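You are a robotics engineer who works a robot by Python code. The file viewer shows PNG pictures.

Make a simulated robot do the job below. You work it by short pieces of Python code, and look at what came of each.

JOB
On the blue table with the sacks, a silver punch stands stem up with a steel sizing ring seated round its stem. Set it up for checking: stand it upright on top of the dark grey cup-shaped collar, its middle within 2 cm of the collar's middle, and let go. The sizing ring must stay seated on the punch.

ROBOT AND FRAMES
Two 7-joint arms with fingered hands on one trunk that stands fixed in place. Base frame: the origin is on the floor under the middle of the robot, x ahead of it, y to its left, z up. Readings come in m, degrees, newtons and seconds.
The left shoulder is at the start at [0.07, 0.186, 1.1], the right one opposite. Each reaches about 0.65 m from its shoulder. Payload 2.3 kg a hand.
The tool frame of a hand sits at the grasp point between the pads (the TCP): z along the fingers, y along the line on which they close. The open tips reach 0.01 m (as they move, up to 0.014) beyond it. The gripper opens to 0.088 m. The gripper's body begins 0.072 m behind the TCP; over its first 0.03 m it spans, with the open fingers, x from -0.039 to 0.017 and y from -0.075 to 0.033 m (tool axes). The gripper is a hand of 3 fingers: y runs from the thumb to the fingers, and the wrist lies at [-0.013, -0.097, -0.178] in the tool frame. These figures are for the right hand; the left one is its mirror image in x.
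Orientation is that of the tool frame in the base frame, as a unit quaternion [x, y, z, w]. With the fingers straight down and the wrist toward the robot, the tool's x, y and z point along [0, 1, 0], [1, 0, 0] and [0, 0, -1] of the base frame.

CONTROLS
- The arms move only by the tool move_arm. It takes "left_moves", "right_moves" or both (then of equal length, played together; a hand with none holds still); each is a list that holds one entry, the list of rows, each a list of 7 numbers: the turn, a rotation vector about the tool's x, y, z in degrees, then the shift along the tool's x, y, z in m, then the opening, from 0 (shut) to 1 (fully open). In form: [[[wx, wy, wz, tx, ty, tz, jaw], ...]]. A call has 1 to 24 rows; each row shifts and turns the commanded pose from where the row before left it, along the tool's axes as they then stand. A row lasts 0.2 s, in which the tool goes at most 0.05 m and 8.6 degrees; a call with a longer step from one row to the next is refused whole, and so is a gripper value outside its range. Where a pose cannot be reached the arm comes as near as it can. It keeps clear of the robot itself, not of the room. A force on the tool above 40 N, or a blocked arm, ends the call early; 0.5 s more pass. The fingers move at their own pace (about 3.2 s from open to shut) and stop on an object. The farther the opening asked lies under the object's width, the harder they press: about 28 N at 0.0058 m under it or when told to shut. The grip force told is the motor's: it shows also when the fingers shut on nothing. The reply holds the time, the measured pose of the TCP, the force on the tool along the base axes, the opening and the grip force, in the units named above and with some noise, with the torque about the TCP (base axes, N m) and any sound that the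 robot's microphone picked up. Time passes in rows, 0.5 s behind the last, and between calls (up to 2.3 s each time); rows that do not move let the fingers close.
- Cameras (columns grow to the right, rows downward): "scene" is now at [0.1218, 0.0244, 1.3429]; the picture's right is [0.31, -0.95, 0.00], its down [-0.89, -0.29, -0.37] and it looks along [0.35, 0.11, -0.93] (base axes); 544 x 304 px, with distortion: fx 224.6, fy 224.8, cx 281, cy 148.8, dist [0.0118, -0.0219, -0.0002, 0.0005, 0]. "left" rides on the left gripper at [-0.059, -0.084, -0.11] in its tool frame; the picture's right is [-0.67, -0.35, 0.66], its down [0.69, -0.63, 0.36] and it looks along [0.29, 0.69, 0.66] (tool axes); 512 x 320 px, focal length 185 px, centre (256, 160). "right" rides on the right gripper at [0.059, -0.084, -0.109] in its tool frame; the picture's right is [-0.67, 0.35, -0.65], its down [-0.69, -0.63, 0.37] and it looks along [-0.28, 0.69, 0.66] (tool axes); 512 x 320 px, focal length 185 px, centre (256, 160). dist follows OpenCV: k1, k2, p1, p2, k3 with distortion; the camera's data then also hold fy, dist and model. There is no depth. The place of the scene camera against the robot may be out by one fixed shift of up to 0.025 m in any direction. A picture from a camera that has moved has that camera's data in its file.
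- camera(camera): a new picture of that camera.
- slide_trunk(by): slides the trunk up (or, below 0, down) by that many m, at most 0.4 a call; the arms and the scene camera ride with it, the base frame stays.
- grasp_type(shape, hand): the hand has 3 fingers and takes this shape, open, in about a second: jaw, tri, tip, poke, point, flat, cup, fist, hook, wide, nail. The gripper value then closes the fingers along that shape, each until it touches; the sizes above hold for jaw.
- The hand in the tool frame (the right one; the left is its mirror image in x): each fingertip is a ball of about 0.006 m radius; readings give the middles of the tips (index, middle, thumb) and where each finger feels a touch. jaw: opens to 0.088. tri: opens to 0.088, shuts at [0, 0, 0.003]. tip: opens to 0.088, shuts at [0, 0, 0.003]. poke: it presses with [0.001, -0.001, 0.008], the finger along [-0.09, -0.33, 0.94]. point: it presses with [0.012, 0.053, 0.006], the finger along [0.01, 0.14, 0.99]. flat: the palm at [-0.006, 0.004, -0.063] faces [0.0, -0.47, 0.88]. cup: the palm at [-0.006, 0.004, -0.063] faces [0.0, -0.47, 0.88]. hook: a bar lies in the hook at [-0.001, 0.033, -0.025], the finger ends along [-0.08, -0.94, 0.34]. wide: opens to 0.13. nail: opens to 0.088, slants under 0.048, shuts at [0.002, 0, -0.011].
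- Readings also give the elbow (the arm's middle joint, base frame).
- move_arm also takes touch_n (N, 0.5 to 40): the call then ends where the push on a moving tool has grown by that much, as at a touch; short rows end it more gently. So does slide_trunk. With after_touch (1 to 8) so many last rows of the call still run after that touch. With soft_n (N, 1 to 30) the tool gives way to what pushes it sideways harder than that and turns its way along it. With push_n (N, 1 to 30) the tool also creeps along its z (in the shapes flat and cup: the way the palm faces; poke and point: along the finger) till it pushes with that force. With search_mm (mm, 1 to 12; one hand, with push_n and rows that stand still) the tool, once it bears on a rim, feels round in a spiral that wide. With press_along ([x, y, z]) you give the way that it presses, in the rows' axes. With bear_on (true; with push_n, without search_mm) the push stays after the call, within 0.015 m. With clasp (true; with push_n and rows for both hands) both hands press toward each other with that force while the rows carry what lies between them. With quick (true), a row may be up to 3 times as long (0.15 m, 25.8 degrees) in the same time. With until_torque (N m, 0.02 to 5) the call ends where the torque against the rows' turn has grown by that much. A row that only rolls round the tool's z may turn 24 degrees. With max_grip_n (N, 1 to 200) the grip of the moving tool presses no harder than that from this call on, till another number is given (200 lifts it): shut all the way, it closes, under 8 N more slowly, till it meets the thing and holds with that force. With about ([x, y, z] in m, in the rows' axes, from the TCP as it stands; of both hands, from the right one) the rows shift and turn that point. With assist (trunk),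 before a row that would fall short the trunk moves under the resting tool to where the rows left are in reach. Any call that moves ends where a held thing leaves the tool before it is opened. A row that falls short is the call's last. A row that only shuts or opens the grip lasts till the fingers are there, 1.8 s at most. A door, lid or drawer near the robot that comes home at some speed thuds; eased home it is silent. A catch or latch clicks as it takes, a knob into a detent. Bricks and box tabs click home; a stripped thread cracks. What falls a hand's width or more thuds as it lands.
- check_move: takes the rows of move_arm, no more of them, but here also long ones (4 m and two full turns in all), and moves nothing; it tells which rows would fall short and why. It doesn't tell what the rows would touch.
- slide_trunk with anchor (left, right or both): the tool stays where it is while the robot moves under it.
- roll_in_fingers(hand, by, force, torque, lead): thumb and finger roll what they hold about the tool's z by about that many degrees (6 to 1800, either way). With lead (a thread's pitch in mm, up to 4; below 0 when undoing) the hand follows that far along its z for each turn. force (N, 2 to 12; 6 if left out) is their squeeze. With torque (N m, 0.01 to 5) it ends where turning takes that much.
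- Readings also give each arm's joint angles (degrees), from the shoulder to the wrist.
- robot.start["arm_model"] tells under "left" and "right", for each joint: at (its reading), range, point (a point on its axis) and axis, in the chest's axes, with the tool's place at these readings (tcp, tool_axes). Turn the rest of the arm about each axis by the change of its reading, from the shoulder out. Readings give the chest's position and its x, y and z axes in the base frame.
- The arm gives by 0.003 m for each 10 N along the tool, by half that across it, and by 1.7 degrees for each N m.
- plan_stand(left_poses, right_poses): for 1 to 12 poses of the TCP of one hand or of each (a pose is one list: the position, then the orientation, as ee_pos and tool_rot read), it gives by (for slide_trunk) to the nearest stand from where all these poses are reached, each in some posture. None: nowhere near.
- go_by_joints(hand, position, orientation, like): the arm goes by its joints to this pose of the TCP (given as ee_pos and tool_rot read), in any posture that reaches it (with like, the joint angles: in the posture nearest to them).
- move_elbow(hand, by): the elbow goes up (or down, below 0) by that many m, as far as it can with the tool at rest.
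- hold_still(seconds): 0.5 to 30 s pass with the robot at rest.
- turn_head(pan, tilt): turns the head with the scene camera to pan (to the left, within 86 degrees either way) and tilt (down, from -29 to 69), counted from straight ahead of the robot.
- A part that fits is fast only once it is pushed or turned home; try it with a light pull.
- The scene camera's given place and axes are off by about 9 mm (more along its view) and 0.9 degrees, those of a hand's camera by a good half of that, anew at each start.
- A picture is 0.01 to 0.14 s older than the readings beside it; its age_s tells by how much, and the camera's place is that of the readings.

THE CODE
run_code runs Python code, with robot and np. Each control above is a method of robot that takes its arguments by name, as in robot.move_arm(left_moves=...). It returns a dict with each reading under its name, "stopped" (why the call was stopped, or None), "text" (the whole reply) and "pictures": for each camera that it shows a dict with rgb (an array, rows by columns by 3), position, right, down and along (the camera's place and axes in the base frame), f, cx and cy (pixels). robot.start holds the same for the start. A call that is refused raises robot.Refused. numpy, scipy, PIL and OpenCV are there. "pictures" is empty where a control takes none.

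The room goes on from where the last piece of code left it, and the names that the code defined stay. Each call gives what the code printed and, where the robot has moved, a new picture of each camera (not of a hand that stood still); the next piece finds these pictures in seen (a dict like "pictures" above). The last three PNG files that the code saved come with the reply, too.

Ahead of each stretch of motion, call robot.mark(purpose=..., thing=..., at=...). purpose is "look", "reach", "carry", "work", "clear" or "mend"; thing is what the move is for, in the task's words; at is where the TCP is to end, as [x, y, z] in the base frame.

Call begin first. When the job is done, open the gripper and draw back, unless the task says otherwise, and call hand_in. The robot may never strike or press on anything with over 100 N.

Request:
begin()

```text
The code runs in /workdir/runs/start0.
time_s: 0.0
left_ee_pos: [0.2969, 0.3455, 1.0246]
left_tool_rot: [0.707, 0.707, -0.001, 0.001]
left_ft_force: [-0.5, -0.2, -0.2]
left_ft_torque: [0.02, -0.01, 0.0]
left_opening: 0.0877
left_grip_force: 0.0
left_shape: jaw
left_fingertips: [[-0.0047, 0.0492, 0.001], [0.0089, 0.0504, 0.0024], [0.0004, -0.0499, 0.001]]
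left_joint angles: [156.7, -8.7, -68.4, 128.0, -105.4, 60.1, 70.4]
left_elbow: [0.1675, 0.1726, 1.3066]
right_ee_pos: [0.341, 0.068, 1.0113]
right_tool_rot: [0.708, 0.707, 0.0, 0.001]
right_ft_force: [0.0, -1.2, 0.6]
right_ft_torque: [-0.01, 0.02, 0.0]
right_opening: 0.0877
right_grip_force: 0.1
right_shape: jaw
right_fingertips: [[0.0042, 0.0492, 0.0023], [-0.0092, 0.0493, 0.003], [0.0005, -0.0495, 0.0009]]
right_joint angles: [137.0, -4.6, 74.1, 104.0, 95.9, 71.6, -73.6]
right_elbow: [0.2283, -0.1459, 1.2595]
trunk travel left (down, up): [-0.658, 0.182]
chest position: [0.0034, 0.0028, 1.0998]
chest axes: [[1.0, -0.0002, -0.0036], [0.0002, 1.0, -0.0021], [0.0036, 0.0021, 1.0]]
head pan, tilt: [17.9, 68.3]
at 0 s; pictures: scene, right, left
```

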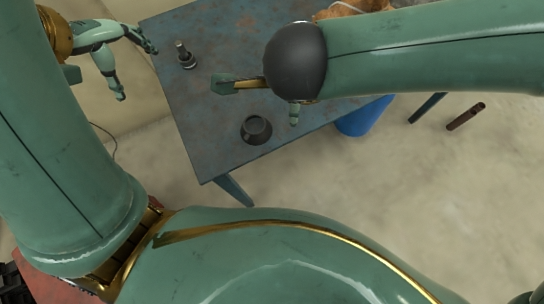

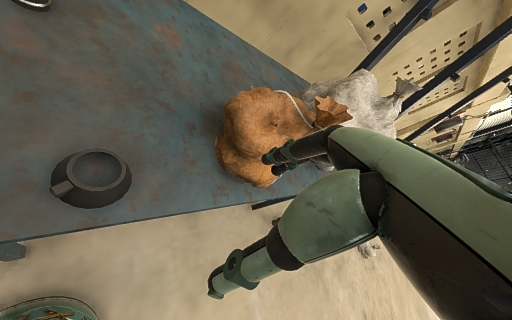

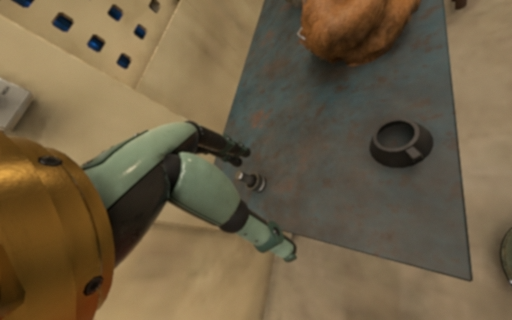

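```python
from PIL import Image
import json
S=robot.start
print(S.keys())
for k,p in S['pictures'].items():
    print(k,{a:b for a,b in p.items() if a!='rgb'})
print(S['arm_model'])
def crop(p,box,s,name):
    im=Image.fromarray(np.asarray(p['rgb']).astype(np.uint8)).crop(box)
    im=im.resize((im.width*s,im.height*s),Image.BICUBIC); im.save(name)
P=S['pictures']
crop(P['scene'],(130,10,330,170),5,'a.png')
crop(P['left'],(220,100,450,220),5,'b.png')
crop(P['right'],(0,0,160,230),4,'c.png')
```

```text
dict_keys(['stopped', 'text', 'time_s', 'left_ee_pos', 'left_tool_rot', 'left_ft_force', 'left_ft_torque', 'left_opening', 'left_grip_force', 'left_shape', 'left_fingertips', 'left_joint angles', 'left_elbow', 'right_ee_pos', 'right_tool_rot', 'right_ft_force', 'right_ft_torque', 'right_opening', 'right_grip_force', 'right_shape', 'right_fingertips', 'right_joint angles', 'right_elbow', 'trunk travel left (down, up)', 'chest position', 'chest axes', 'head pan, tilt', 'pictures', 'arm_model'])
scene {'position': array([0.1218, 0.0244, 1.3429]), 'right': array([ 3.067e-01, -9.518e-01,  9.000e-04]), 'down': array([-0.8855, -0.2857, -0.3663]), 'along': array([ 0.3489,  0.1116, -0.9305]), 'f': 224.6, 'cx': 281.0, 'cy': 148.8, 'fy': 224.8, 'dist': array([ 0.0118, -0.0219, -0.0002,  0.0005,  0.    ]), 'model': 'radial', 'age_s': 0.026}
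right {'position': array([0.2578, 0.129 , 1.1206]), 'right': array([ 0.3487, -0.6698,  0.6556]), 'down': array([-0.63  , -0.6855, -0.3652]), 'along': array([ 0.694 , -0.2855, -0.661 ]), 'f': 185.4, 'cx': 256.0, 'cy': 160.0, 'age_s': 0.019}
left {'position': array([0.2118, 0.2867, 1.1327]), 'right': array([-0.351 , -0.6712, -0.6529]), 'down': array([-0.6286,  0.6857, -0.3671]), 'along': array([ 0.694 ,  0.2815, -0.6625]), 'f': 185.4, 'cx': 256.0, 'cy': 160.0, 'age_s': 0.051}
{'left': {'at': [156.71, -8.67, -68.39, 127.97, -105.36, 60.1, 70.43], 'range': [[-66.0, 170.0], [-23.0, 147.0], [-147.0, 147.0], [2.0, 144.0], [-164.0, 164.0], [-115.0, 115.0], [-172.0, 172.0]], 'point': [[0.0661, 0.1299, 0.0002], [0.0661, 0.1837, 0.0003], [0.0927, 0.1732, 0.0627], [0.1638, 0.1699, 0.208], [0.1813, 0.2355, 0.1858], [0.1916, 0.353, 0.1039], [0.225, 0.3532, 0.0602]], 'axis': [[0.0, -1.0, -0.0021], [-0.9199, -0.0008, 0.3921], [-0.3876, 0.1525, -0.9091], [-0.8335, 0.3632, 0.4163], [-0.0719, -0.8185, 0.57], [-0.749, -0.3331, -0.5728], [-0.6068, -0.0022, 0.7948]], 'slides': [False, False, False, False, False, False, False], 'tcp': [0.2896, 0.3409, -0.0733], 'tool_axes': [[0.0002, 1.0, 0.0029], [1.0, -0.0002, 0.0063], [0.0063, 0.0029, -1.0]]}, 'right': {'at': [137.03, -4.59, 74.1, 104.02, 95.87, 71.57, -73.64], 'range': [[-66.0, 170.0], [-23.0, 147.0], [-147.0, 147.0], [2.0, 144.0], [-164.0, 164.0], [-115.0, 115.0], [-172.0, 172.0]], 'point': [[0.0661, -0.1345, -0.0003], [0.0661, -0.1882, -0.0004], [0.1126, -0.1828, 0.0498], [0.2244, -0.1482, 0.1615], [0.239, -0.0795, 0.1488], [0.2362, 0.0515, 0.0898], [0.2696, 0.0516, 0.0461]], 'axis': [[0.0, -1.0, -0.0021], [0.7342, 0.0014, -0.679], [0.6768, 0.0785, 0.732], [-0.7209, 0.2718, 0.6375], [-0.0195, 0.9116, -0.4107], [-0.7629, -0.2791, -0.5832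], [0.6069, 0.0018, -0.7947]], 'slides': [False, False, False, False, False, False, False], 'tcp': [0.3342, 0.0646, -0.0874], 'tool_axes': [[0.001, 1.0, 0.003], [1.0, -0.001, 0.0064], [0.0064, 0.003, -1.0]]}}
at 0 s; pictures: a.png, b.png, c.png
```

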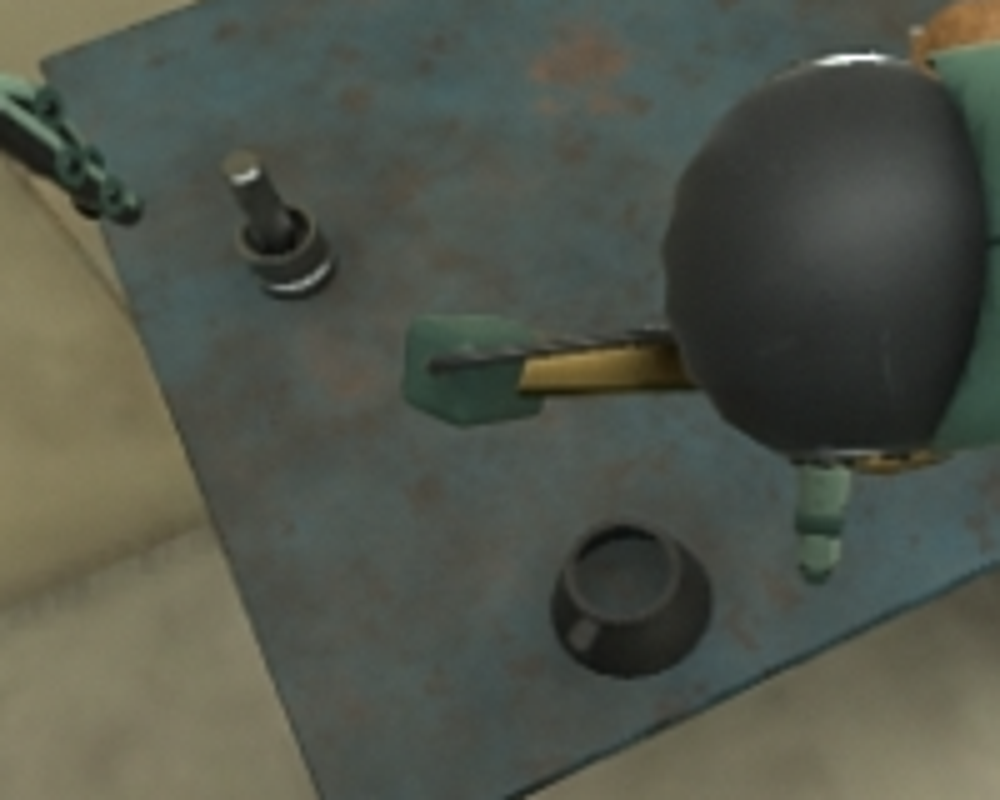

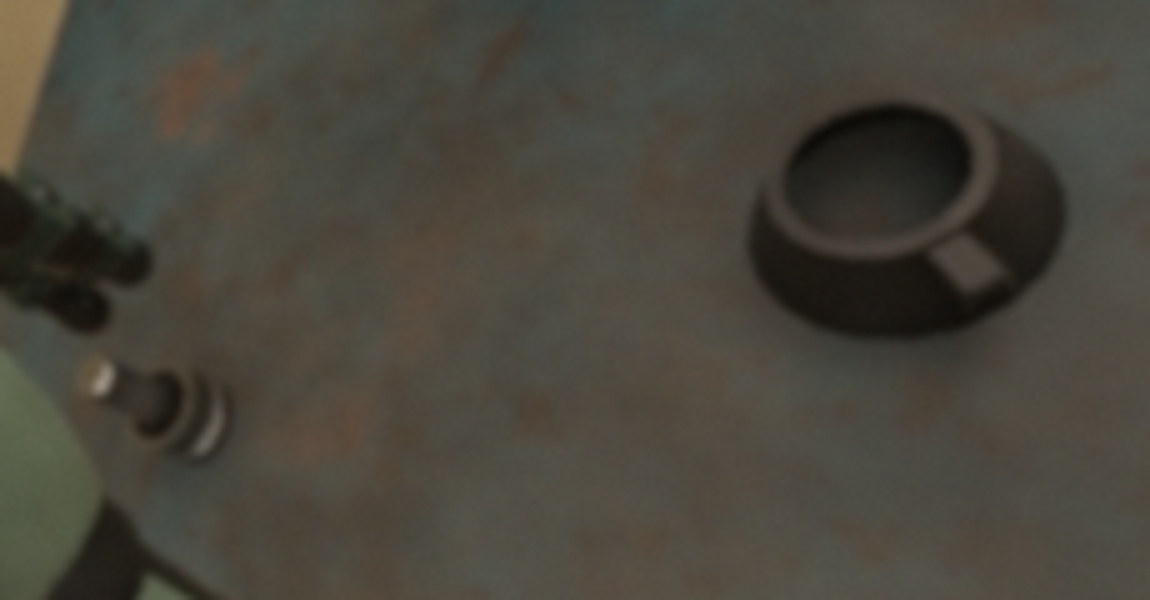

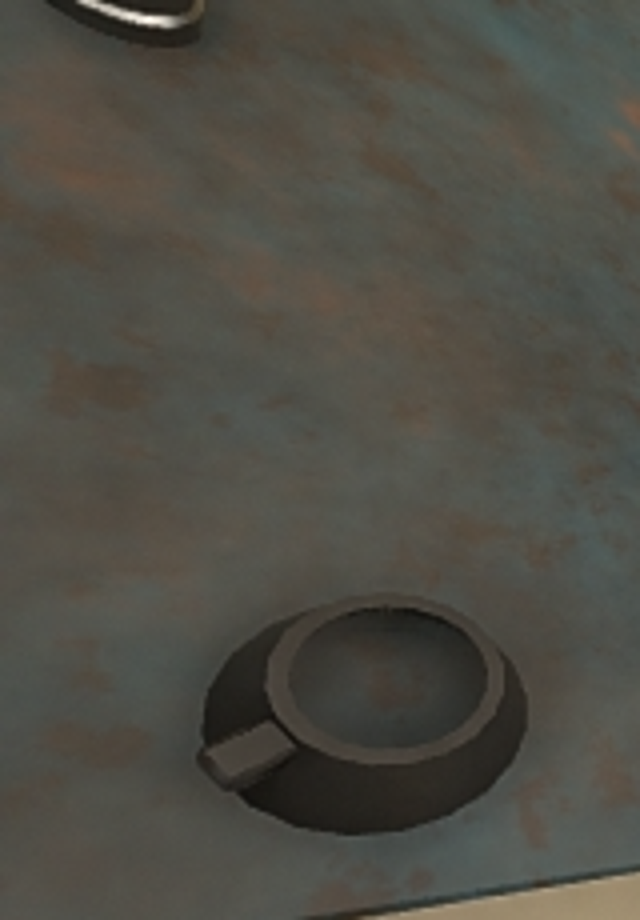

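```python
import cv2
def ray(p,u,v):
    x=(u-p['cx'])/p['f']; y=(v-p['cy'])/p.get('fy',p['f'])
    if 'dist' in p:
        K=np.array([[p['f'],0,p['cx']],[0,p['fy'],p['cy']],[0,0,1]])
        x,y=cv2.undistortPoints(np.array([[[u,v]]],float),K,np.array(p['dist']))[0,0]
    d=x*np.array(p['right'])+y*np.array(p['down'])+np.array(p['along'])
    return np.array(p['position']),d/np.linalg.norm(d)
def tri(rs):
    A=np.zeros((3,3));b=np.zeros(3)
    for o,d in rs:
        M=np.eye(3)-np.outer(d,d);A+=M;b+=M@o
    x=np.linalg.solve(A,b)
    return x,[np.linalg.norm(np.cross(x-o,d)).round(4) for o,d in rs]
def onz(p,u,v,z):
    o,d=ray(p,u,v);return o+d*(z-o[2])/d[2]
def proj(p,X):
    X=np.atleast_2d(X)-np.array(p['position'])
    x=X@np.array(p['right']);y=X@np.array(p['down']);z=X@np.array(p['along'])
    x=x/z;y=y/z
    if 'dist' in p:
        k1,k2,p1,p2,k3=p['dist'];r2=x*x+y*y;k=1+k1*r2+k2*r2**2+k3*r2**3
        x,y=x*k+2*p1*x*y+p2*(r2+2*x*x),y*k+p1*(r2+2*y*y)+2*p2*x*y
    return np.stack([p['cx']+p['f']*x,p['cy']+p.get('fy',p['f'])*y],1)
sc=lambda u,v:(130+u/5-.5,10+v/5-.5)
lf=lambda u,v:(220+u/5-.5,100+v/5-.5)
rt=lambda u,v:(u/4-.5,v/4-.5)
print('collar top',tri([ray(P['scene'],*sc(623,572)),ray(P['left'],*lf(880,175)),ray(P['right'],*rt(386,679))]))
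print('collar top LR',tri([ray(P['left'],*lf(880,175)),ray(P['right'],*rt(386,679))]))
print('lug',tri([ray(P['scene'],*sc(583,635)),ray(P['left'],*lf(967,264)),ray(P['right'],*rt(250,753))]))
print('lug LR',tri([ray(P['left'],*lf(967,264)),ray(P['right'],*rt(250,753))]))
print('rust in',tri([ray(P['left'],*lf(872,213)),ray(P['right'],*rt(395,690))]))
print('stem top',tri([ray(P['scene'],*sc(241,167)),ray(P['left'],*lf(97,378))]))
print('rust',tri([ray(P['scene'],*sc(580,65)),ray(P['left'],*lf(190,90)),ray(P['right'],168,37)]))
print('corner',tri([ray(P['scene'],200,184),ray(P['left'],471,279)]))
crop(P['scene'],(165,30,210,80),18,'a.png')
crop(P['scene'],(232,108,282,152),18,'b.png')
crop(P['right'],(40,135,145,220),9,'c.png')
```

```text
collar top (array([0.36245547, 0.18919082, 0.80224626]), [np.float64(0.012), np.float64(0.0045), np.float64(0.0133)])
collar top LR (array([0.35234443, 0.19443255, 0.81762115]), [np.float64(0.0066), np.float64(0.0066)])
lug (array([0.32333596, 0.19617434, 0.80078832]), [np.float64(0.0104), np.float64(0.0064), np.float64(0.0126)])
lug LR (array([0.31665486, 0.20064405, 0.81342946]), [np.float64(0.0078), np.float64(0.0078)])
rust in (array([0.36033585, 0.19629619, 0.78387878]), [np.float64(0.006), np.float64(0.006)])
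stem top (array([0.53774814, 0.4800405 , 0.8323943 ]), [np.float64(0.004), np.float64(0.004)])
rust (array([0.74481853, 0.36555507, 0.76001813]), [np.float64(0.0135), np.float64(0.003), np.float64(0.0153)])
corner (array([0.18340165, 0.27360718, 0.74134652]), [np.float64(0.0009), np.float64(0.0009)])
at 0 s; pictures: a.png, b.png, c.png
```

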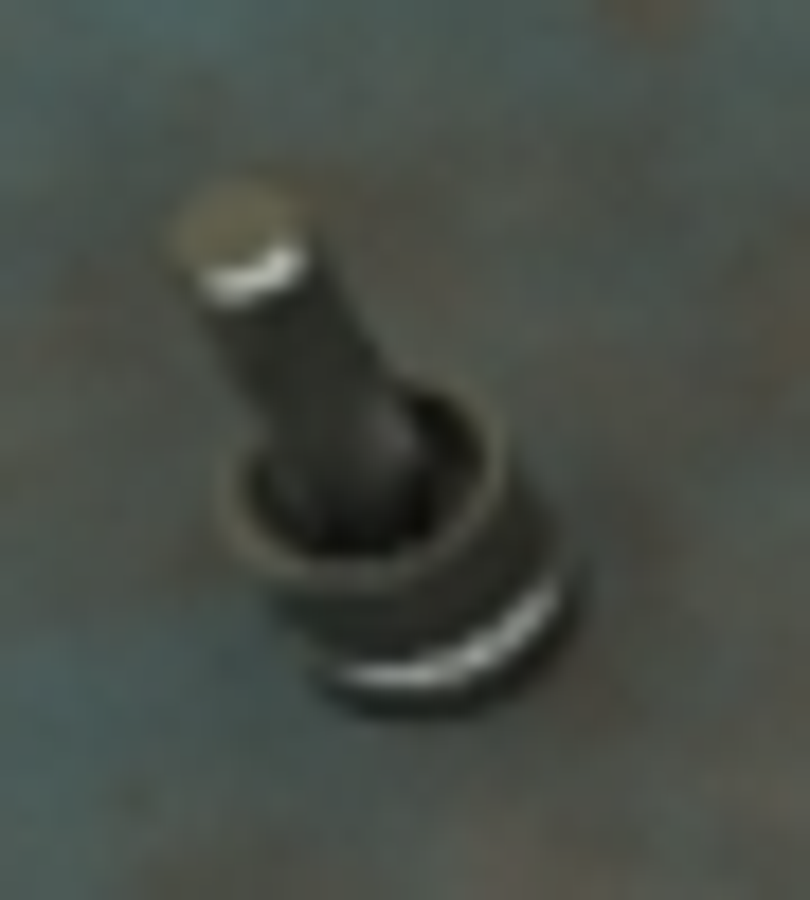

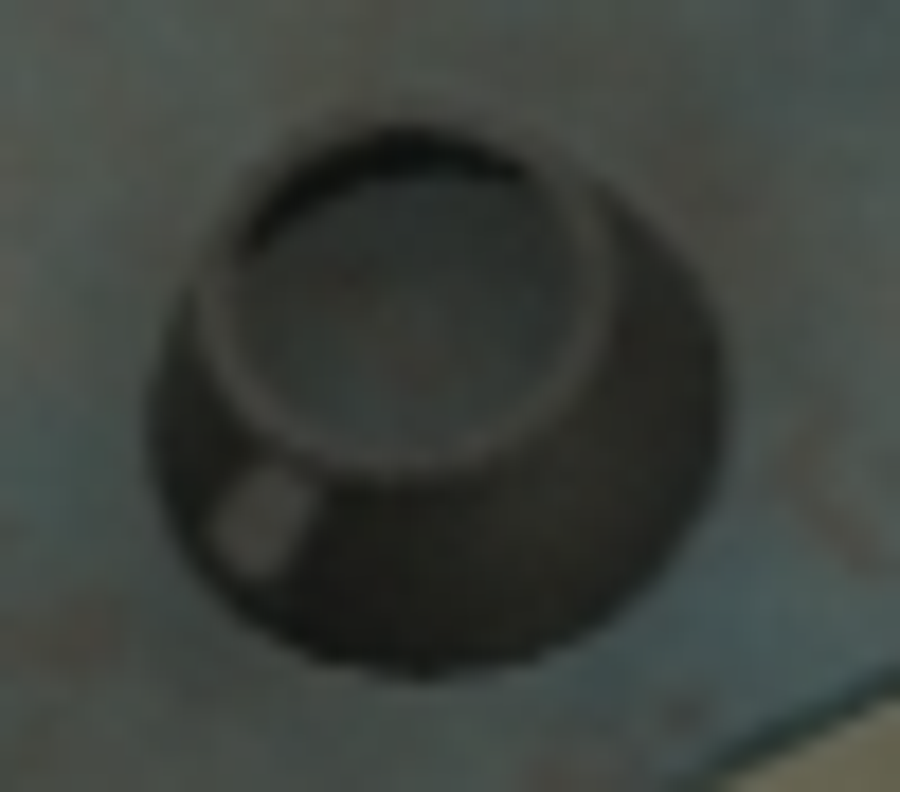

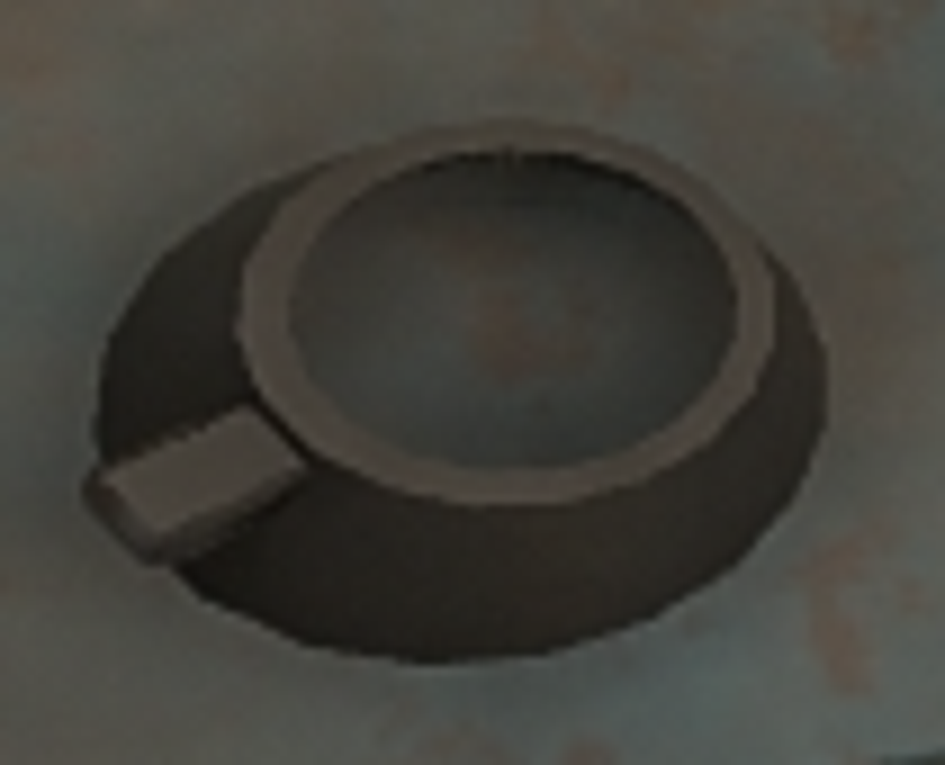

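```python
def avg(cam,n=8):
    ims=[];ps=[]
    for i in range(n):
        r=robot.camera(camera=cam);p=r['pictures'][cam];ims.append(np.asarray(p['rgb']).astype(np.float32));ps.append(p)
    q=dict(ps[-1]);q['rgb']=np.mean(ims,0)
    for k in ['position','right','down','along']:
        q[k]=np.mean([p[k] for p in ps],0)
    q['r']=r
    return q
A={c:avg(c) for c in ['scene','left','right']}
print(A['scene']['r']['text'])
for c in A: print(c,{a:b for a,b in A[c].items() if a not in('rgb','r')})
def rect(p,z,x0=0.15,x1=0.85,y0=-0.1,y1=0.65,res=0.00125):
    xs=np.arange(x1,x0,-res);ys=np.arange(y1,y0,-res)
    X,Y=np.meshgrid(xs,ys,indexing='ij')
    uv=proj(p,np.stack([X.ravel(),Y.ravel(),np.full(X.size,z)],1)).reshape(*X.shape,2).astype(np.float32)
    return cv2.remap(np.asarray(p['rgb'],np.float32),uv[...,0],uv[...,1],cv2.INTER_CUBIC)
def save(a,n,g=1.0): Image.fromarray(np.clip(a*g,0,255).astype(np.uint8)).save(n)
save(np.hstack([rect(A[c],0.77) for c in A]),'a.png',1.6)
```

```text
taken
scene {'position': array([0.1218, 0.0244, 1.3429]), 'right': array([ 3.067e-01, -9.518e-01,  9.000e-04]), 'down': array([-0.8855, -0.2857, -0.3663]), 'along': array([ 0.3489,  0.1116, -0.9305]), 'f': 224.6, 'cx': 281.0, 'cy': 148.8, 'fy': 224.8, 'dist': array([ 0.0118, -0.0219, -0.0002,  0.0005,  0.    ]), 'model': 'radial', 'age_s': 0.026}
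left {'position': array([0.2118, 0.2867, 1.1327]), 'right': array([-0.351 , -0.6712, -0.6529]), 'down': array([-0.6286,  0.6857, -0.3671]), 'along': array([ 0.694 ,  0.2815, -0.6625]), 'f': 185.4, 'cx': 256.0, 'cy': 160.0, 'age_s': 0.051}
right {'position': array([0.2578, 0.129 , 1.1206]), 'right': array([ 0.3487, -0.6698,  0.6556]), 'down': array([-0.63  , -0.6855, -0.3652]), 'along': array([ 0.694 , -0.2855, -0.661 ]), 'f': 185.4, 'cx': 256.0, 'cy': 160.0, 'age_s': 0.019}
at 0 s; pictures: a.png
```

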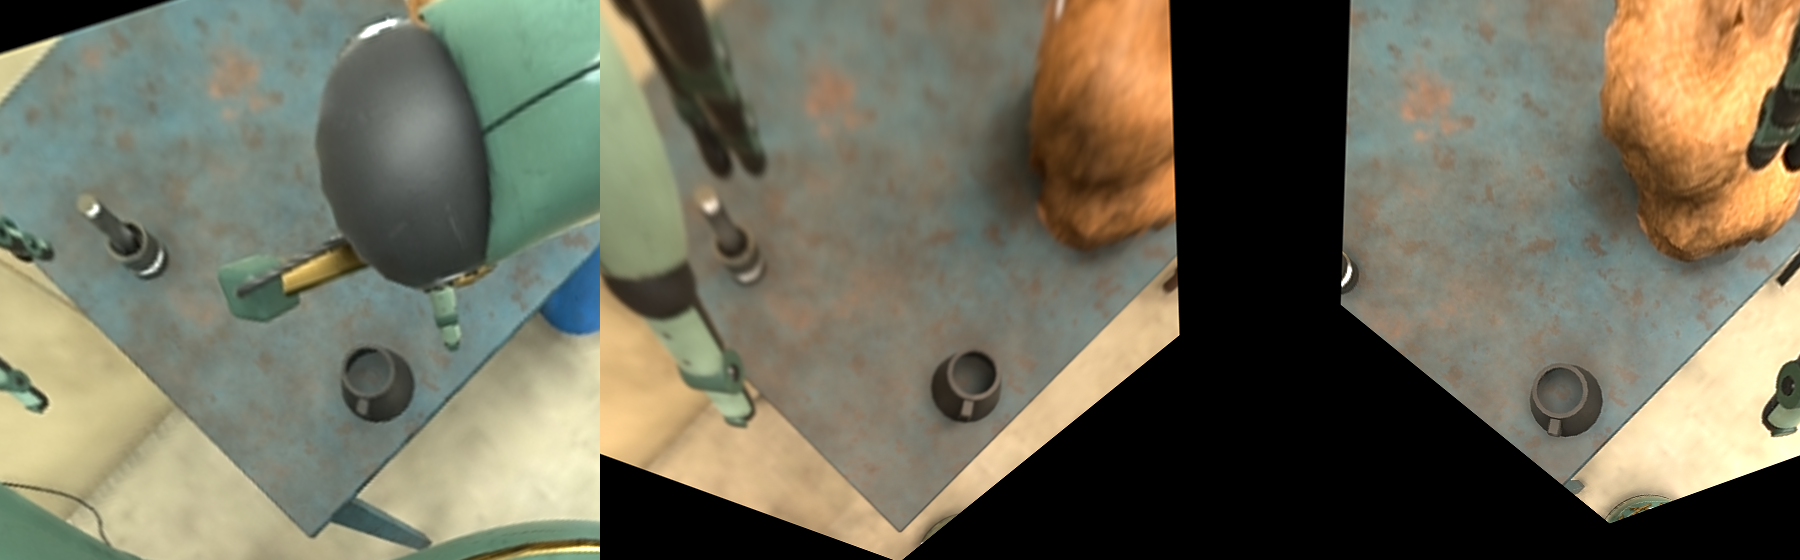

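```python
from scipy.spatial.transform import Rotation as R
def tips(r,h):
    return R.from_quat(r[h+'_tool_rot']).apply(np.array(r[h+'_fingertips']))+np.array(r[h+'_ee_pos'])
def view(p,box,s,pts=None,g=1.0,curves=()):
    im=np.clip(np.asarray(p['rgb'],np.float32)[box[1]:box[3],box[0]:box[2]]*g,0,255)
    im=np.clip(cv2.resize(im,None,fx=s,fy=s,interpolation=cv2.INTER_CUBIC),0,255).astype(np.uint8).copy()
    if pts is not None:
        for u,v in proj(p,pts):
            cv2.circle(im,(int((u-box[0]+.5)*s),int((v-box[1]+.5)*s)),3,(255,0,0),-1)
    for c in curves:
        uv=(proj(p,c)-box[:2]+.5)*s
        for u,v in uv: cv2.circle(im,(int(u),int(v)),1,(255,255,0),-1)
    return im
print(np.abs(A['scene']['rgb']-P['scene']['rgb']).mean())
tl=tips(S,'left');tr=tips(S,'right')
save(view(A['scene'],(90,20,320,140),6,np.vstack([tl,tr]),1.5),'a.png')
save(view(A['left'],(190,110,320,280),6,tl,1.5),'b.png')
save(view(A['right'],(190,120,320,310),6,tr,1.5),'c.png')
```

```text
0.69187766
at 0 s; pictures: a.png, b.png, c.png
```

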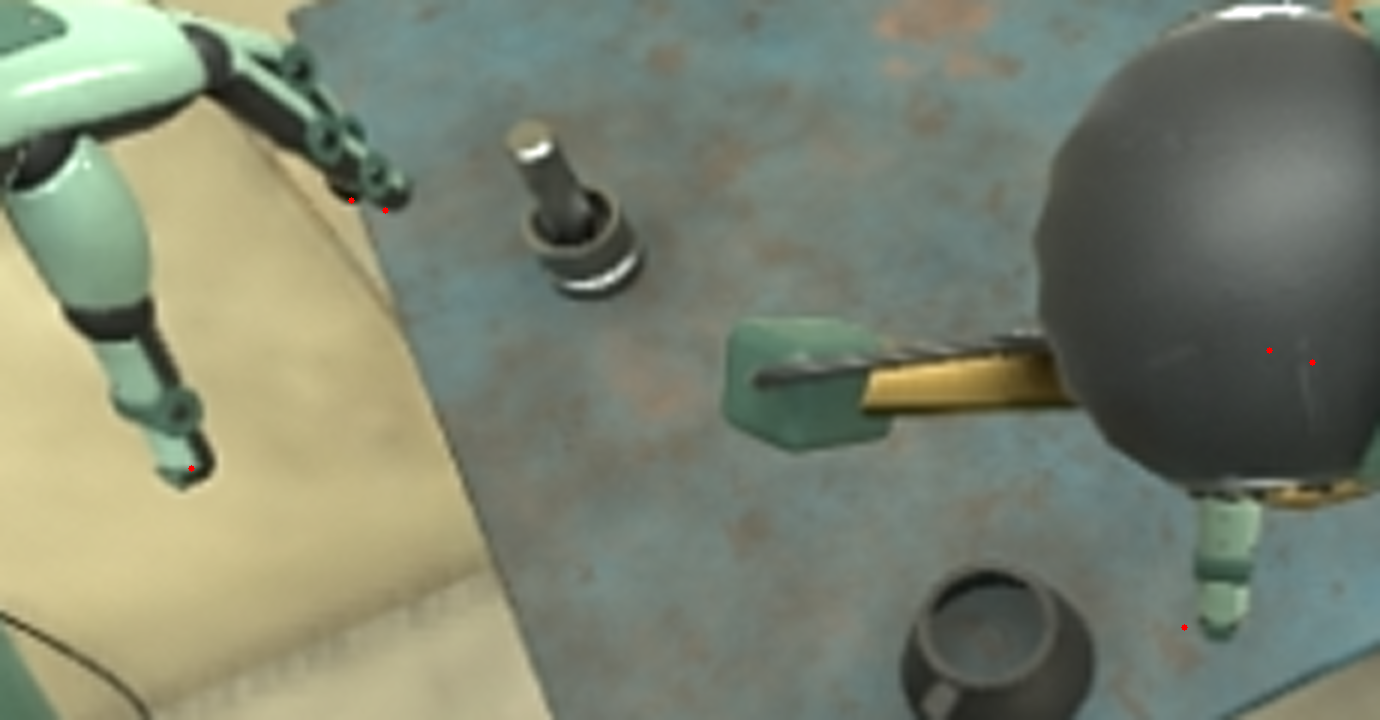

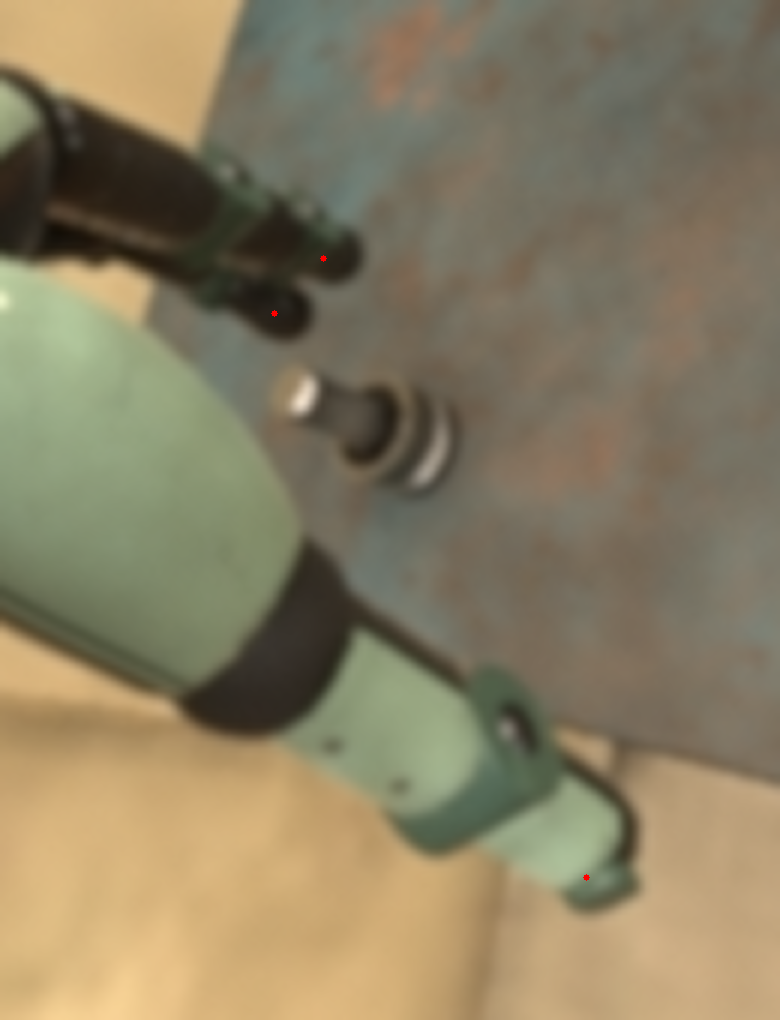

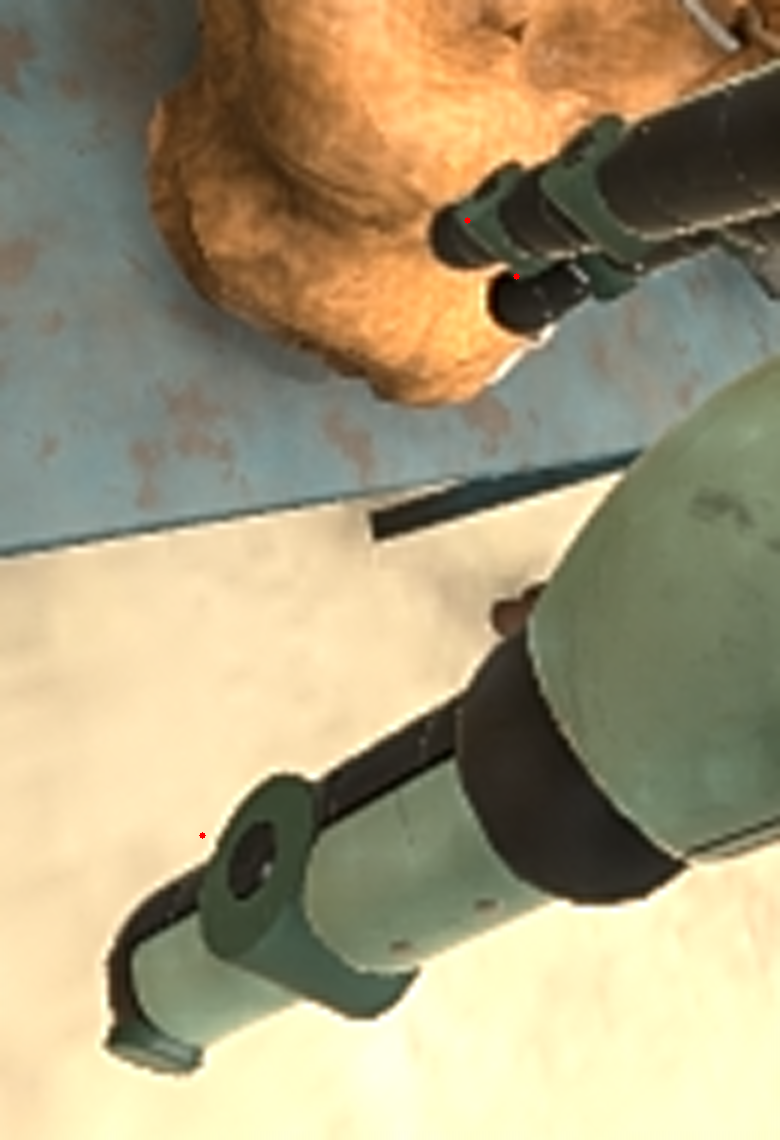

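```python
from scipy.optimize import least_squares
def corr(p,e):
    q=dict(p);M=np.stack([p['right'],p['down'],p['along']],1)
    q['position']=np.array(p['position'])+M@e[:3]
    M2=M@R.from_rotvec(e[3:6]).as_matrix()
    q['right'],q['down'],q['along']=M2.T
    return q
def feat(im):
    f=(im[...,0]-im[...,2])/(im.sum(2)+1)
    return (cv2.GaussianBlur(f,(0,0),1.5)-cv2.GaussianBlur(f,(0,0),14)).astype(np.float32)
def match(pa,pb,z,sr=22,w=22,thr=0.75,res=0.00125):
    a=rect(pa,z);b=rect(pb,z);fa=feat(a);fb=feat(b);out=[]
    def ok(im):
        g=im.mean(2);return g.std()<7 and g.min()>40 and g.max()<135
    for i in range(w+sr,a.shape[0]-w-sr,16):
        for j in range(w+sr,a.shape[1]-w-sr,16):
            if not ok(a[i-w:i+w+1,j-w:j+w+1]):continue
            m=cv2.matchTemplate(fb[i-w-sr:i+w+sr+1,j-w-sr:j+w+sr+1],fa[i-w:i+w+1,j-w:j+w+1],cv2.TM_CCOEFF_NORMED)
            k,l=np.unravel_index(m.argmax(),m.shape)
            if m.max()<thr or k in(0,2*sr) or l in (0,2*sr):continue
            i2=i+k-sr;j2=j+l-sr
            if not ok(b[i2-w:i2+w+1,j2-w:j2+w+1]):continue
            dk=.5*(m[k-1,l]-m[k+1,l])/(m[k-1,l]-2*m[k,l]+m[k+1,l]);dl=.5*(m[k,l-1]-m[k,l+1])/(m[k,l-1]-2*m[k,l]+m[k,l+1])
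            Xa=[0.85-i*res,0.65-j*res,z];Xb=[0.85-(i2+dk)*res,0.65-(j2+dl)*res,z]
            out.append((proj(pa,Xa)[0],proj(pb,Xb)[0]))
    return out
pairs=[('scene','left'),('scene','right'),('left','right')]
M={pr:match(A[pr[0]],A[pr[1]],0.77,sr=30) for pr in pairs}
print({k:len(v) for k,v in M.items()})
def uvc(box,s,u,v):return np.array([box[0]+u/s-.5,box[1]+v/s-.5])
print(proj(A['left'],tl),proj(A['right'],tr),proj(A['scene'],tl))
obs=[('left',tl[0],uvc((190,110),6,333,254),.7),('left',tl[1],uvc((190,110),6,283,310),.7),('left',tl[2],uvc((190,110),6,587,835),1.5),
('right',tr[0],uvc((190,120),6,462,236),.7),('right',tr[1],uvc((190,120),6,520,302),.7),('right',tr[2],uvc((190,120),6,165,975),2),
('scene',tl[0],uvc((90,20),6,392,190),1),('scene',tl[1],uvc((90,20),6,348,182),1),('scene',tl[2],uvc((90,20),6,190,456),1),('scene',tr[2],uvc((90,20),6,1223,607),1)]
cams=['scene','left','right']
def rays(p,uv):
    uv=np.atleast_2d(uv).astype(float)
    if 'dist' in p:
        K=np.array([[p['f'],0,p['cx']],[0,p['fy'],p['cy']],[0,0,1]])
        xy=cv2.undistortPoints(uv[:,None].copy(),K,np.array(p['dist']))[:,0]
    else: xy=(uv-[p['cx'],p['cy']])/p['f']
    return xy[:,:1]*p['right']+xy[:,1:]*p['down']+p['along']
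def onzs(p,uv,z):
    d=rays(p,uv);o=p['position'];return o+d*((z-o[2])/d[:,2:])
def resid(x,verbose=False):
    C={c:corr(A[c],x[1+6*i:7+6*i]) for i,c in enumerate(cams)};r=[]
    for (a,b),m in M.items():
        m=np.array(m);e=(proj(C[b],onzs(C[a],m[:,0],x[0]))-m[:,1]);r+=list(e.ravel()/.4)
        if verbose:print(a,b,np.median(np.abs(e)),e.std())
    for c,X,uv,s in obs:
        e=proj(C[c],X)[0]-uv;r+=list(e/s)
        if verbose:print(c,e)
    for i,c in enumerate(cams):
        s=np.array([.01,.01,.014,.01,.01,.01]) if c=='scene' else np.array([.004,.004,.008,.006,.006,.006])
        r+=list(x[1+6*i:7+6*i]/s)
    return np.array(r)
x0=np.zeros(19);x0[0]=.77
sol=least_squares(resid,x0,loss='soft_l1',x_scale=0.01)
for it in range(2):
    C={c:corr(A[c],sol.x[1+6*i:7+6*i]) for i,c in enumerate(cams)}
    M={pr:match(C[pr[0]],C[pr[1]],sol.x[0],sr=5,w=18) for pr in pairs}
    sol=least_squares(resid,sol.x,loss='soft_l1',x_scale=0.01)
print({k:len(v) for k,v in M.items()})
resid(sol.x,True);print(sol.x[0],sol.x[1:].reshape(3,6).round(4))
print(np.sqrt(np.diag(np.linalg.inv(sol.jac.T@sol.jac))).round(4))
E={c:sol.x[1+6*i:7+6*i] for i,c in enumerate(cams)};C={c:corr(A[c],E[c]) for c in cams};zt=sol.x[0]
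print('collar top',tri([ray(C['scene'],*sc(623,572)),ray(C['left'],*lf(880,175)),ray(C['right'],*rt(386,679))]))
print('lug',tri([ray(C['scene'],*sc(583,635)),ray(C['left'],*lf(967,264)),ray(C['right'],*rt(250,753))]))
print('rust in',tri([ray(C['left'],*lf(872,213)),ray(C['right'],*rt(395,690))]))
print('stem top',tri([ray(C['scene'],*sc(241,167)),ray(C['left'],*lf(97,378))]))
save(np.hstack([rect(C[c],zt) for c in A]),'a.png',1.6)
```

```text
{('scene', 'left'): 196, ('scene', 'right'): 120, ('left', 'right'): 254}
[[243.45553211 152.52992058]
 [235.26810182 161.80677674]
 [287.30621776 255.69206825]] [[267.3584033  156.22951255]
 [275.61610826 165.66101645]
 [223.23384835 258.73989664]] [[153.81203632  54.58659575]
 [148.05457166  52.9689869 ]
 [121.46225184  97.63843659]]
{('scene', 'left'): 243, ('scene', 'right'): 159, ('left', 'right'): 317}
scene left 0.10622315553709427 0.30840052786846683
scene right 0.09676318049467625 0.20939652716568677
left right 0.09732445061433026 0.2323485048129719
left [-0.30049083  0.03344104]
left [ 0.21631326 -0.30471637]
left [-0.38328303 -0.58651948]
right [0.18810511 1.02954831]
right [-0.59469754  0.07662057]
right [ 0.91311075 -2.64625852]
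scene [-1.32945072 -0.05590341]
scene [ 0.104529   -0.23843368]
scene [-0.63683245  0.43509579]
scene [-0.84901246  0.21864345]
0.7575925769315941 [[-0.0038  0.0021  0.0171 -0.0023 -0.0148  0.0124]
 [-0.0001  0.0008 -0.0074 -0.0014 -0.0037  0.0078]
 [-0.0006 -0.0036  0.0137  0.0003  0.0123  0.0031]]
[0.0032 0.0016 0.0012 0.0013 0.002  0.0022 0.0025 0.0006 0.0006 0.0012
 0.0023 0.0021 0.0018 0.0006 0.0005 0.0014 0.0023 0.0022 0.0019]
collar top (array([0.36446393, 0.19012369, 0.7982577 ]), [np.float64(0.001), np.float64(0.0004), np.float64(0.0009)])
lug (array([0.32636676, 0.19759448, 0.79396515]), [np.float64(0.0005), np.float64(0.0002), np.float64(0.0007)])
rust in (array([0.37255067, 0.19268244, 0.76280484]), [np.float64(0.001), np.float64(0.001)])
stem top (array([0.52668041, 0.47617222, 0.83999398]), [np.float64(0.0008), np.float64(0.0008)])
at 0 s; pictures: a.png
```

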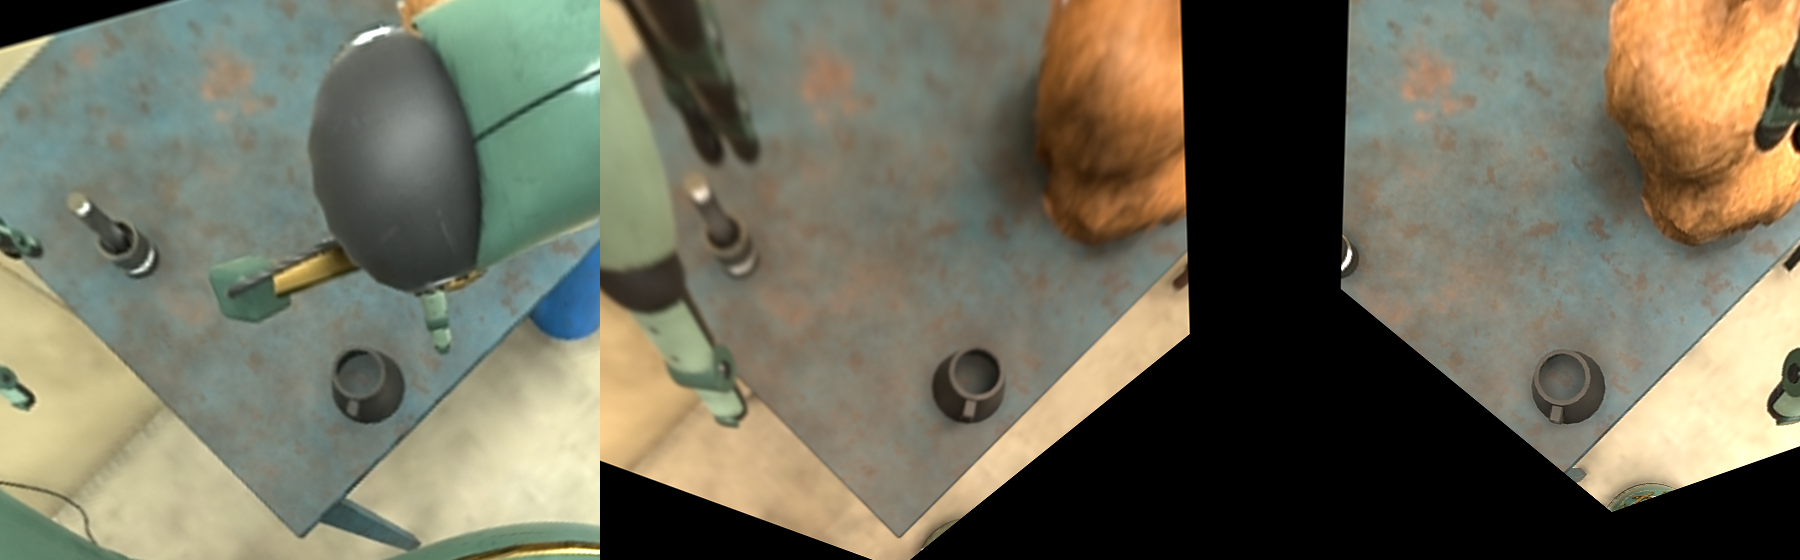

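```python
def circ(c,r,z,n=60):
    t=np.linspace(0,2*np.pi,n,endpoint=False);return np.stack([c[0]+r*np.cos(t),c[1]+r*np.sin(t),np.full(n,z)],1)
def loc(p,c,z,h=0.06,res=0.0002,g=2.2):
    a=np.clip(rect(p,z,c[0]-h,c[0]+h,c[1]-h,c[1]+h,res)*g,0,255).astype(np.uint8)[:int(round(2*h/res)),:int(round(2*h/res))].copy()
    n=a.shape[0]
    for k in range(0,n,int(round(0.01/res))):
        for l in range(0,n,int(round(0.01/res))): cv2.circle(a,(k,l),1,(255,255,0),-1)
    cv2.circle(a,(n//2,n//2),3,(255,0,0),-1)
    return a
cc=np.array([0.3645,0.190]);pc=np.array([0.5267,0.4762])
save(np.hstack([loc(C[c],cc,0.798) for c in cams]),'a.png')
save(np.hstack([loc(C[c],pc,0.758) for c in cams]),'b.png')
save(np.hstack([loc(C[c],cc,0.758) for c in cams]),'c.png')
```

```text
at 0 s; pictures: a.png, b.png, c.png
```

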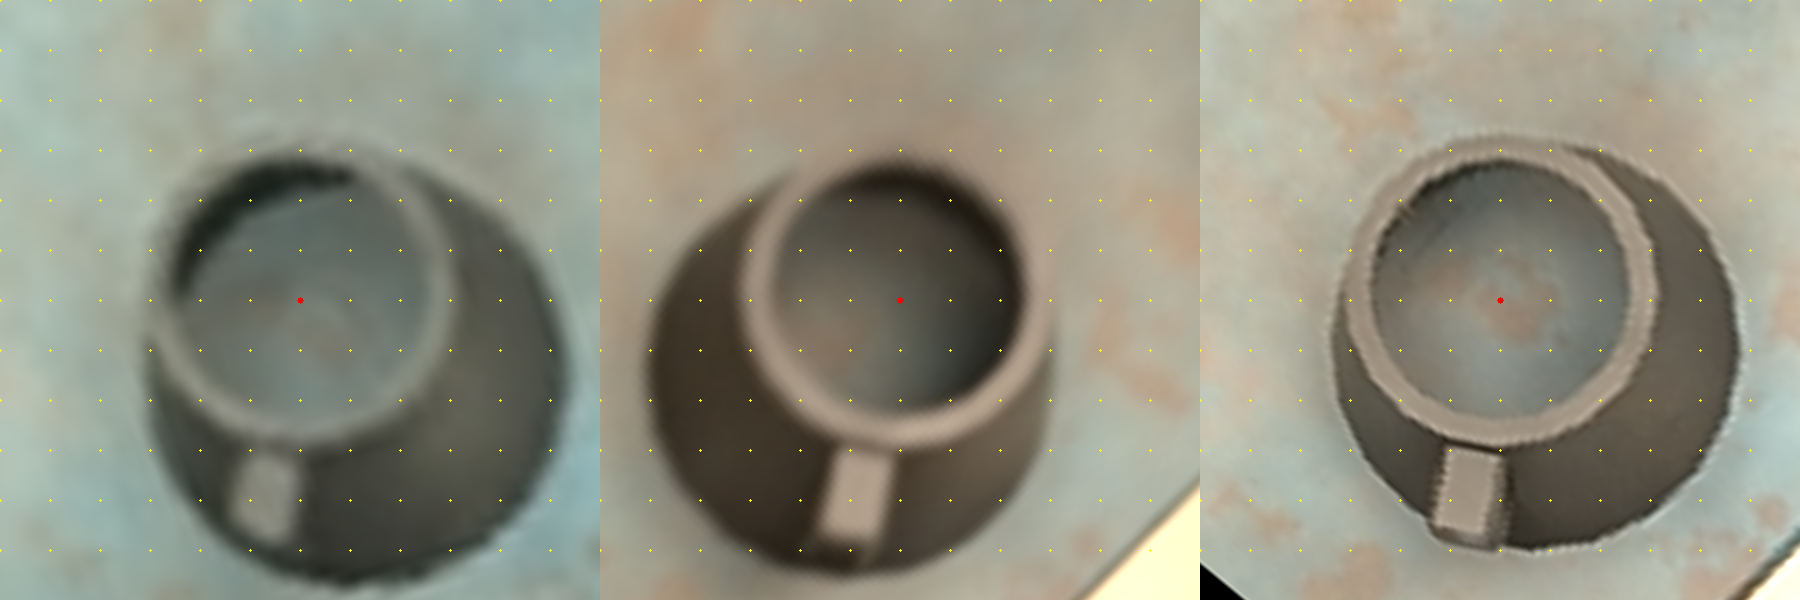

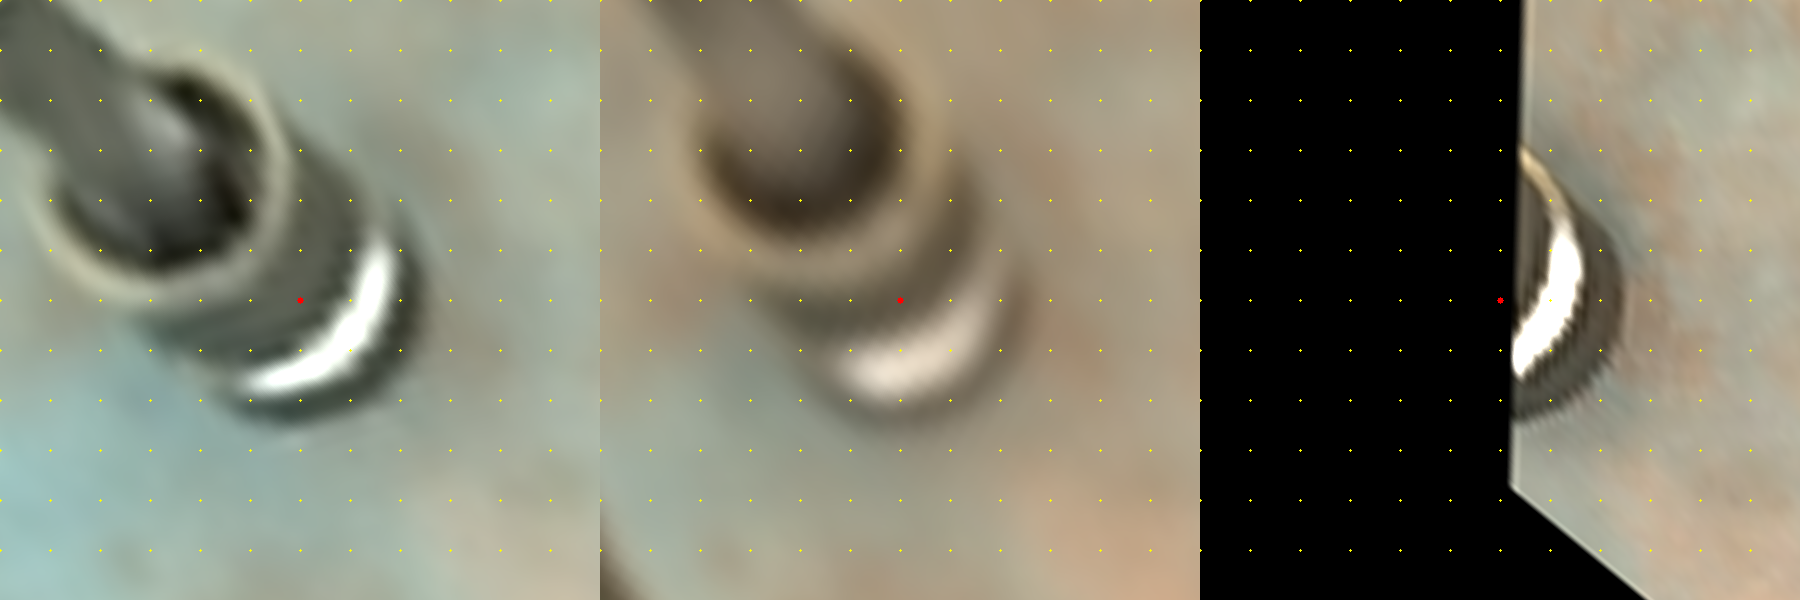

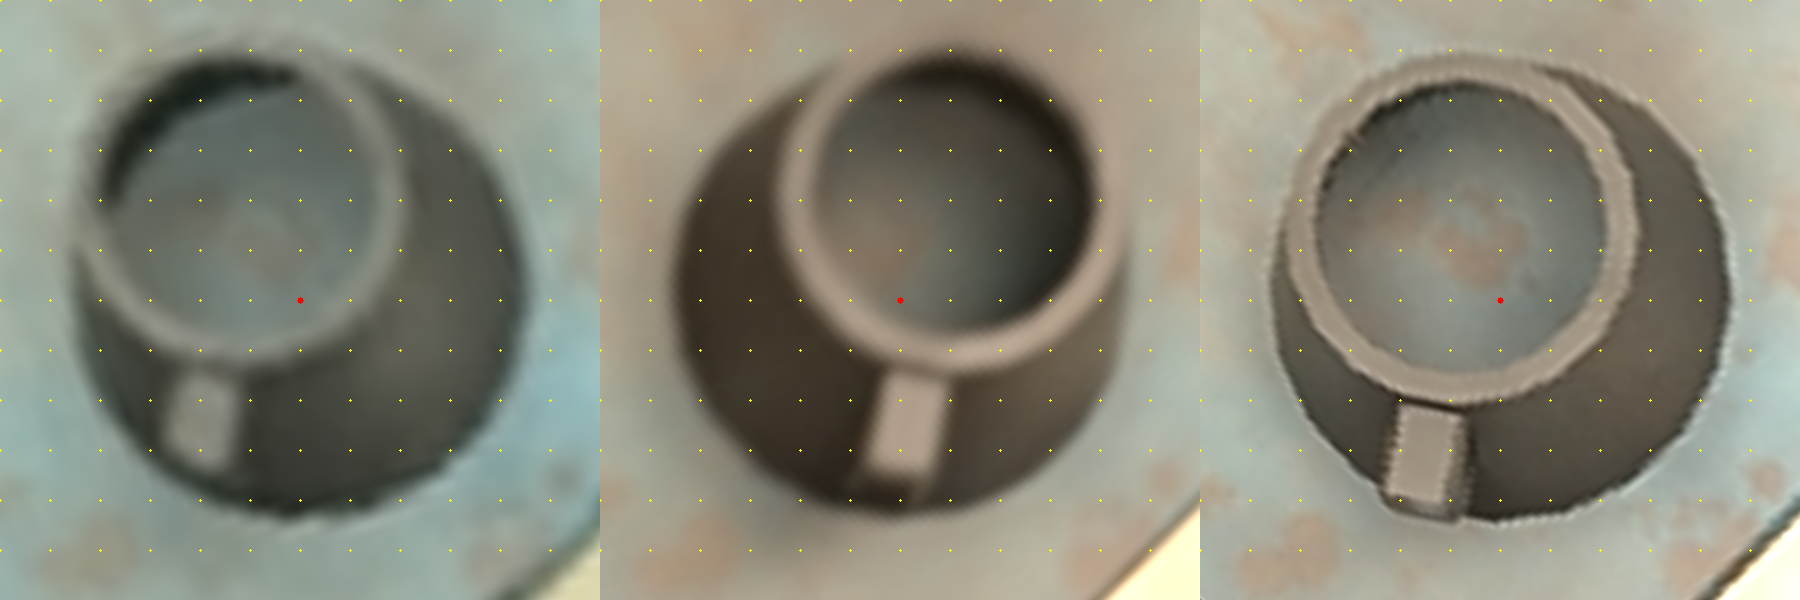

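```python
R0=R.from_matrix(np.array([[0,1,0],[1,0,0],[0,0,-1]]).T)
def ori(yaw,tx=0,ty=0): return R.from_euler('z',yaw,degrees=True)*R0*R.from_rotvec([tx,ty,0],degrees=True)
for yaw in [-15,0,15,30,45,60]:
  for tx in [0,10]:
    q=list(ori(yaw,tx).as_quat())
    a=robot.plan_stand(left_poses=[[0.527,0.476,0.822]+q,[0.527,0.476,0.89]+q])
    b=robot.plan_stand(left_poses=[[0.36,0.2,0.862]+q,[0.36,0.2,0.92]+q])
    print(yaw,tx,ori(yaw,tx).apply([0,0,1]).round(2),a['text'],'|',b['text'])
```

```text
-15 0 [ 0.  0. -1.] by: None | by: 0.0
-15 10 [-0.17  0.04 -0.98] by: None | by: 0.0
0 0 [ 0.  0. -1.] by: None | by: 0.0
0 10 [-0.17  0.   -0.98] by: None | by: 0.0
15 0 [ 0.  0. -1.] by: None | by: 0.0
15 10 [-0.17 -0.04 -0.98] by: None | by: 0.0
30 0 [ 0.  0. -1.] by: None | by: 0.0
30 10 [-0.15 -0.09 -0.98] by: None | by: 0.0
45 0 [ 0.  0. -1.] by: None | by: 0.1
45 10 [-0.12 -0.12 -0.98] by: None | by: 0.0
60 0 [ 0.  0. -1.] by: None | by: -0.1
60 10 [-0.09 -0.15 -0.98] by: None | by: 0.0
at 0 s; pictures: scene
```

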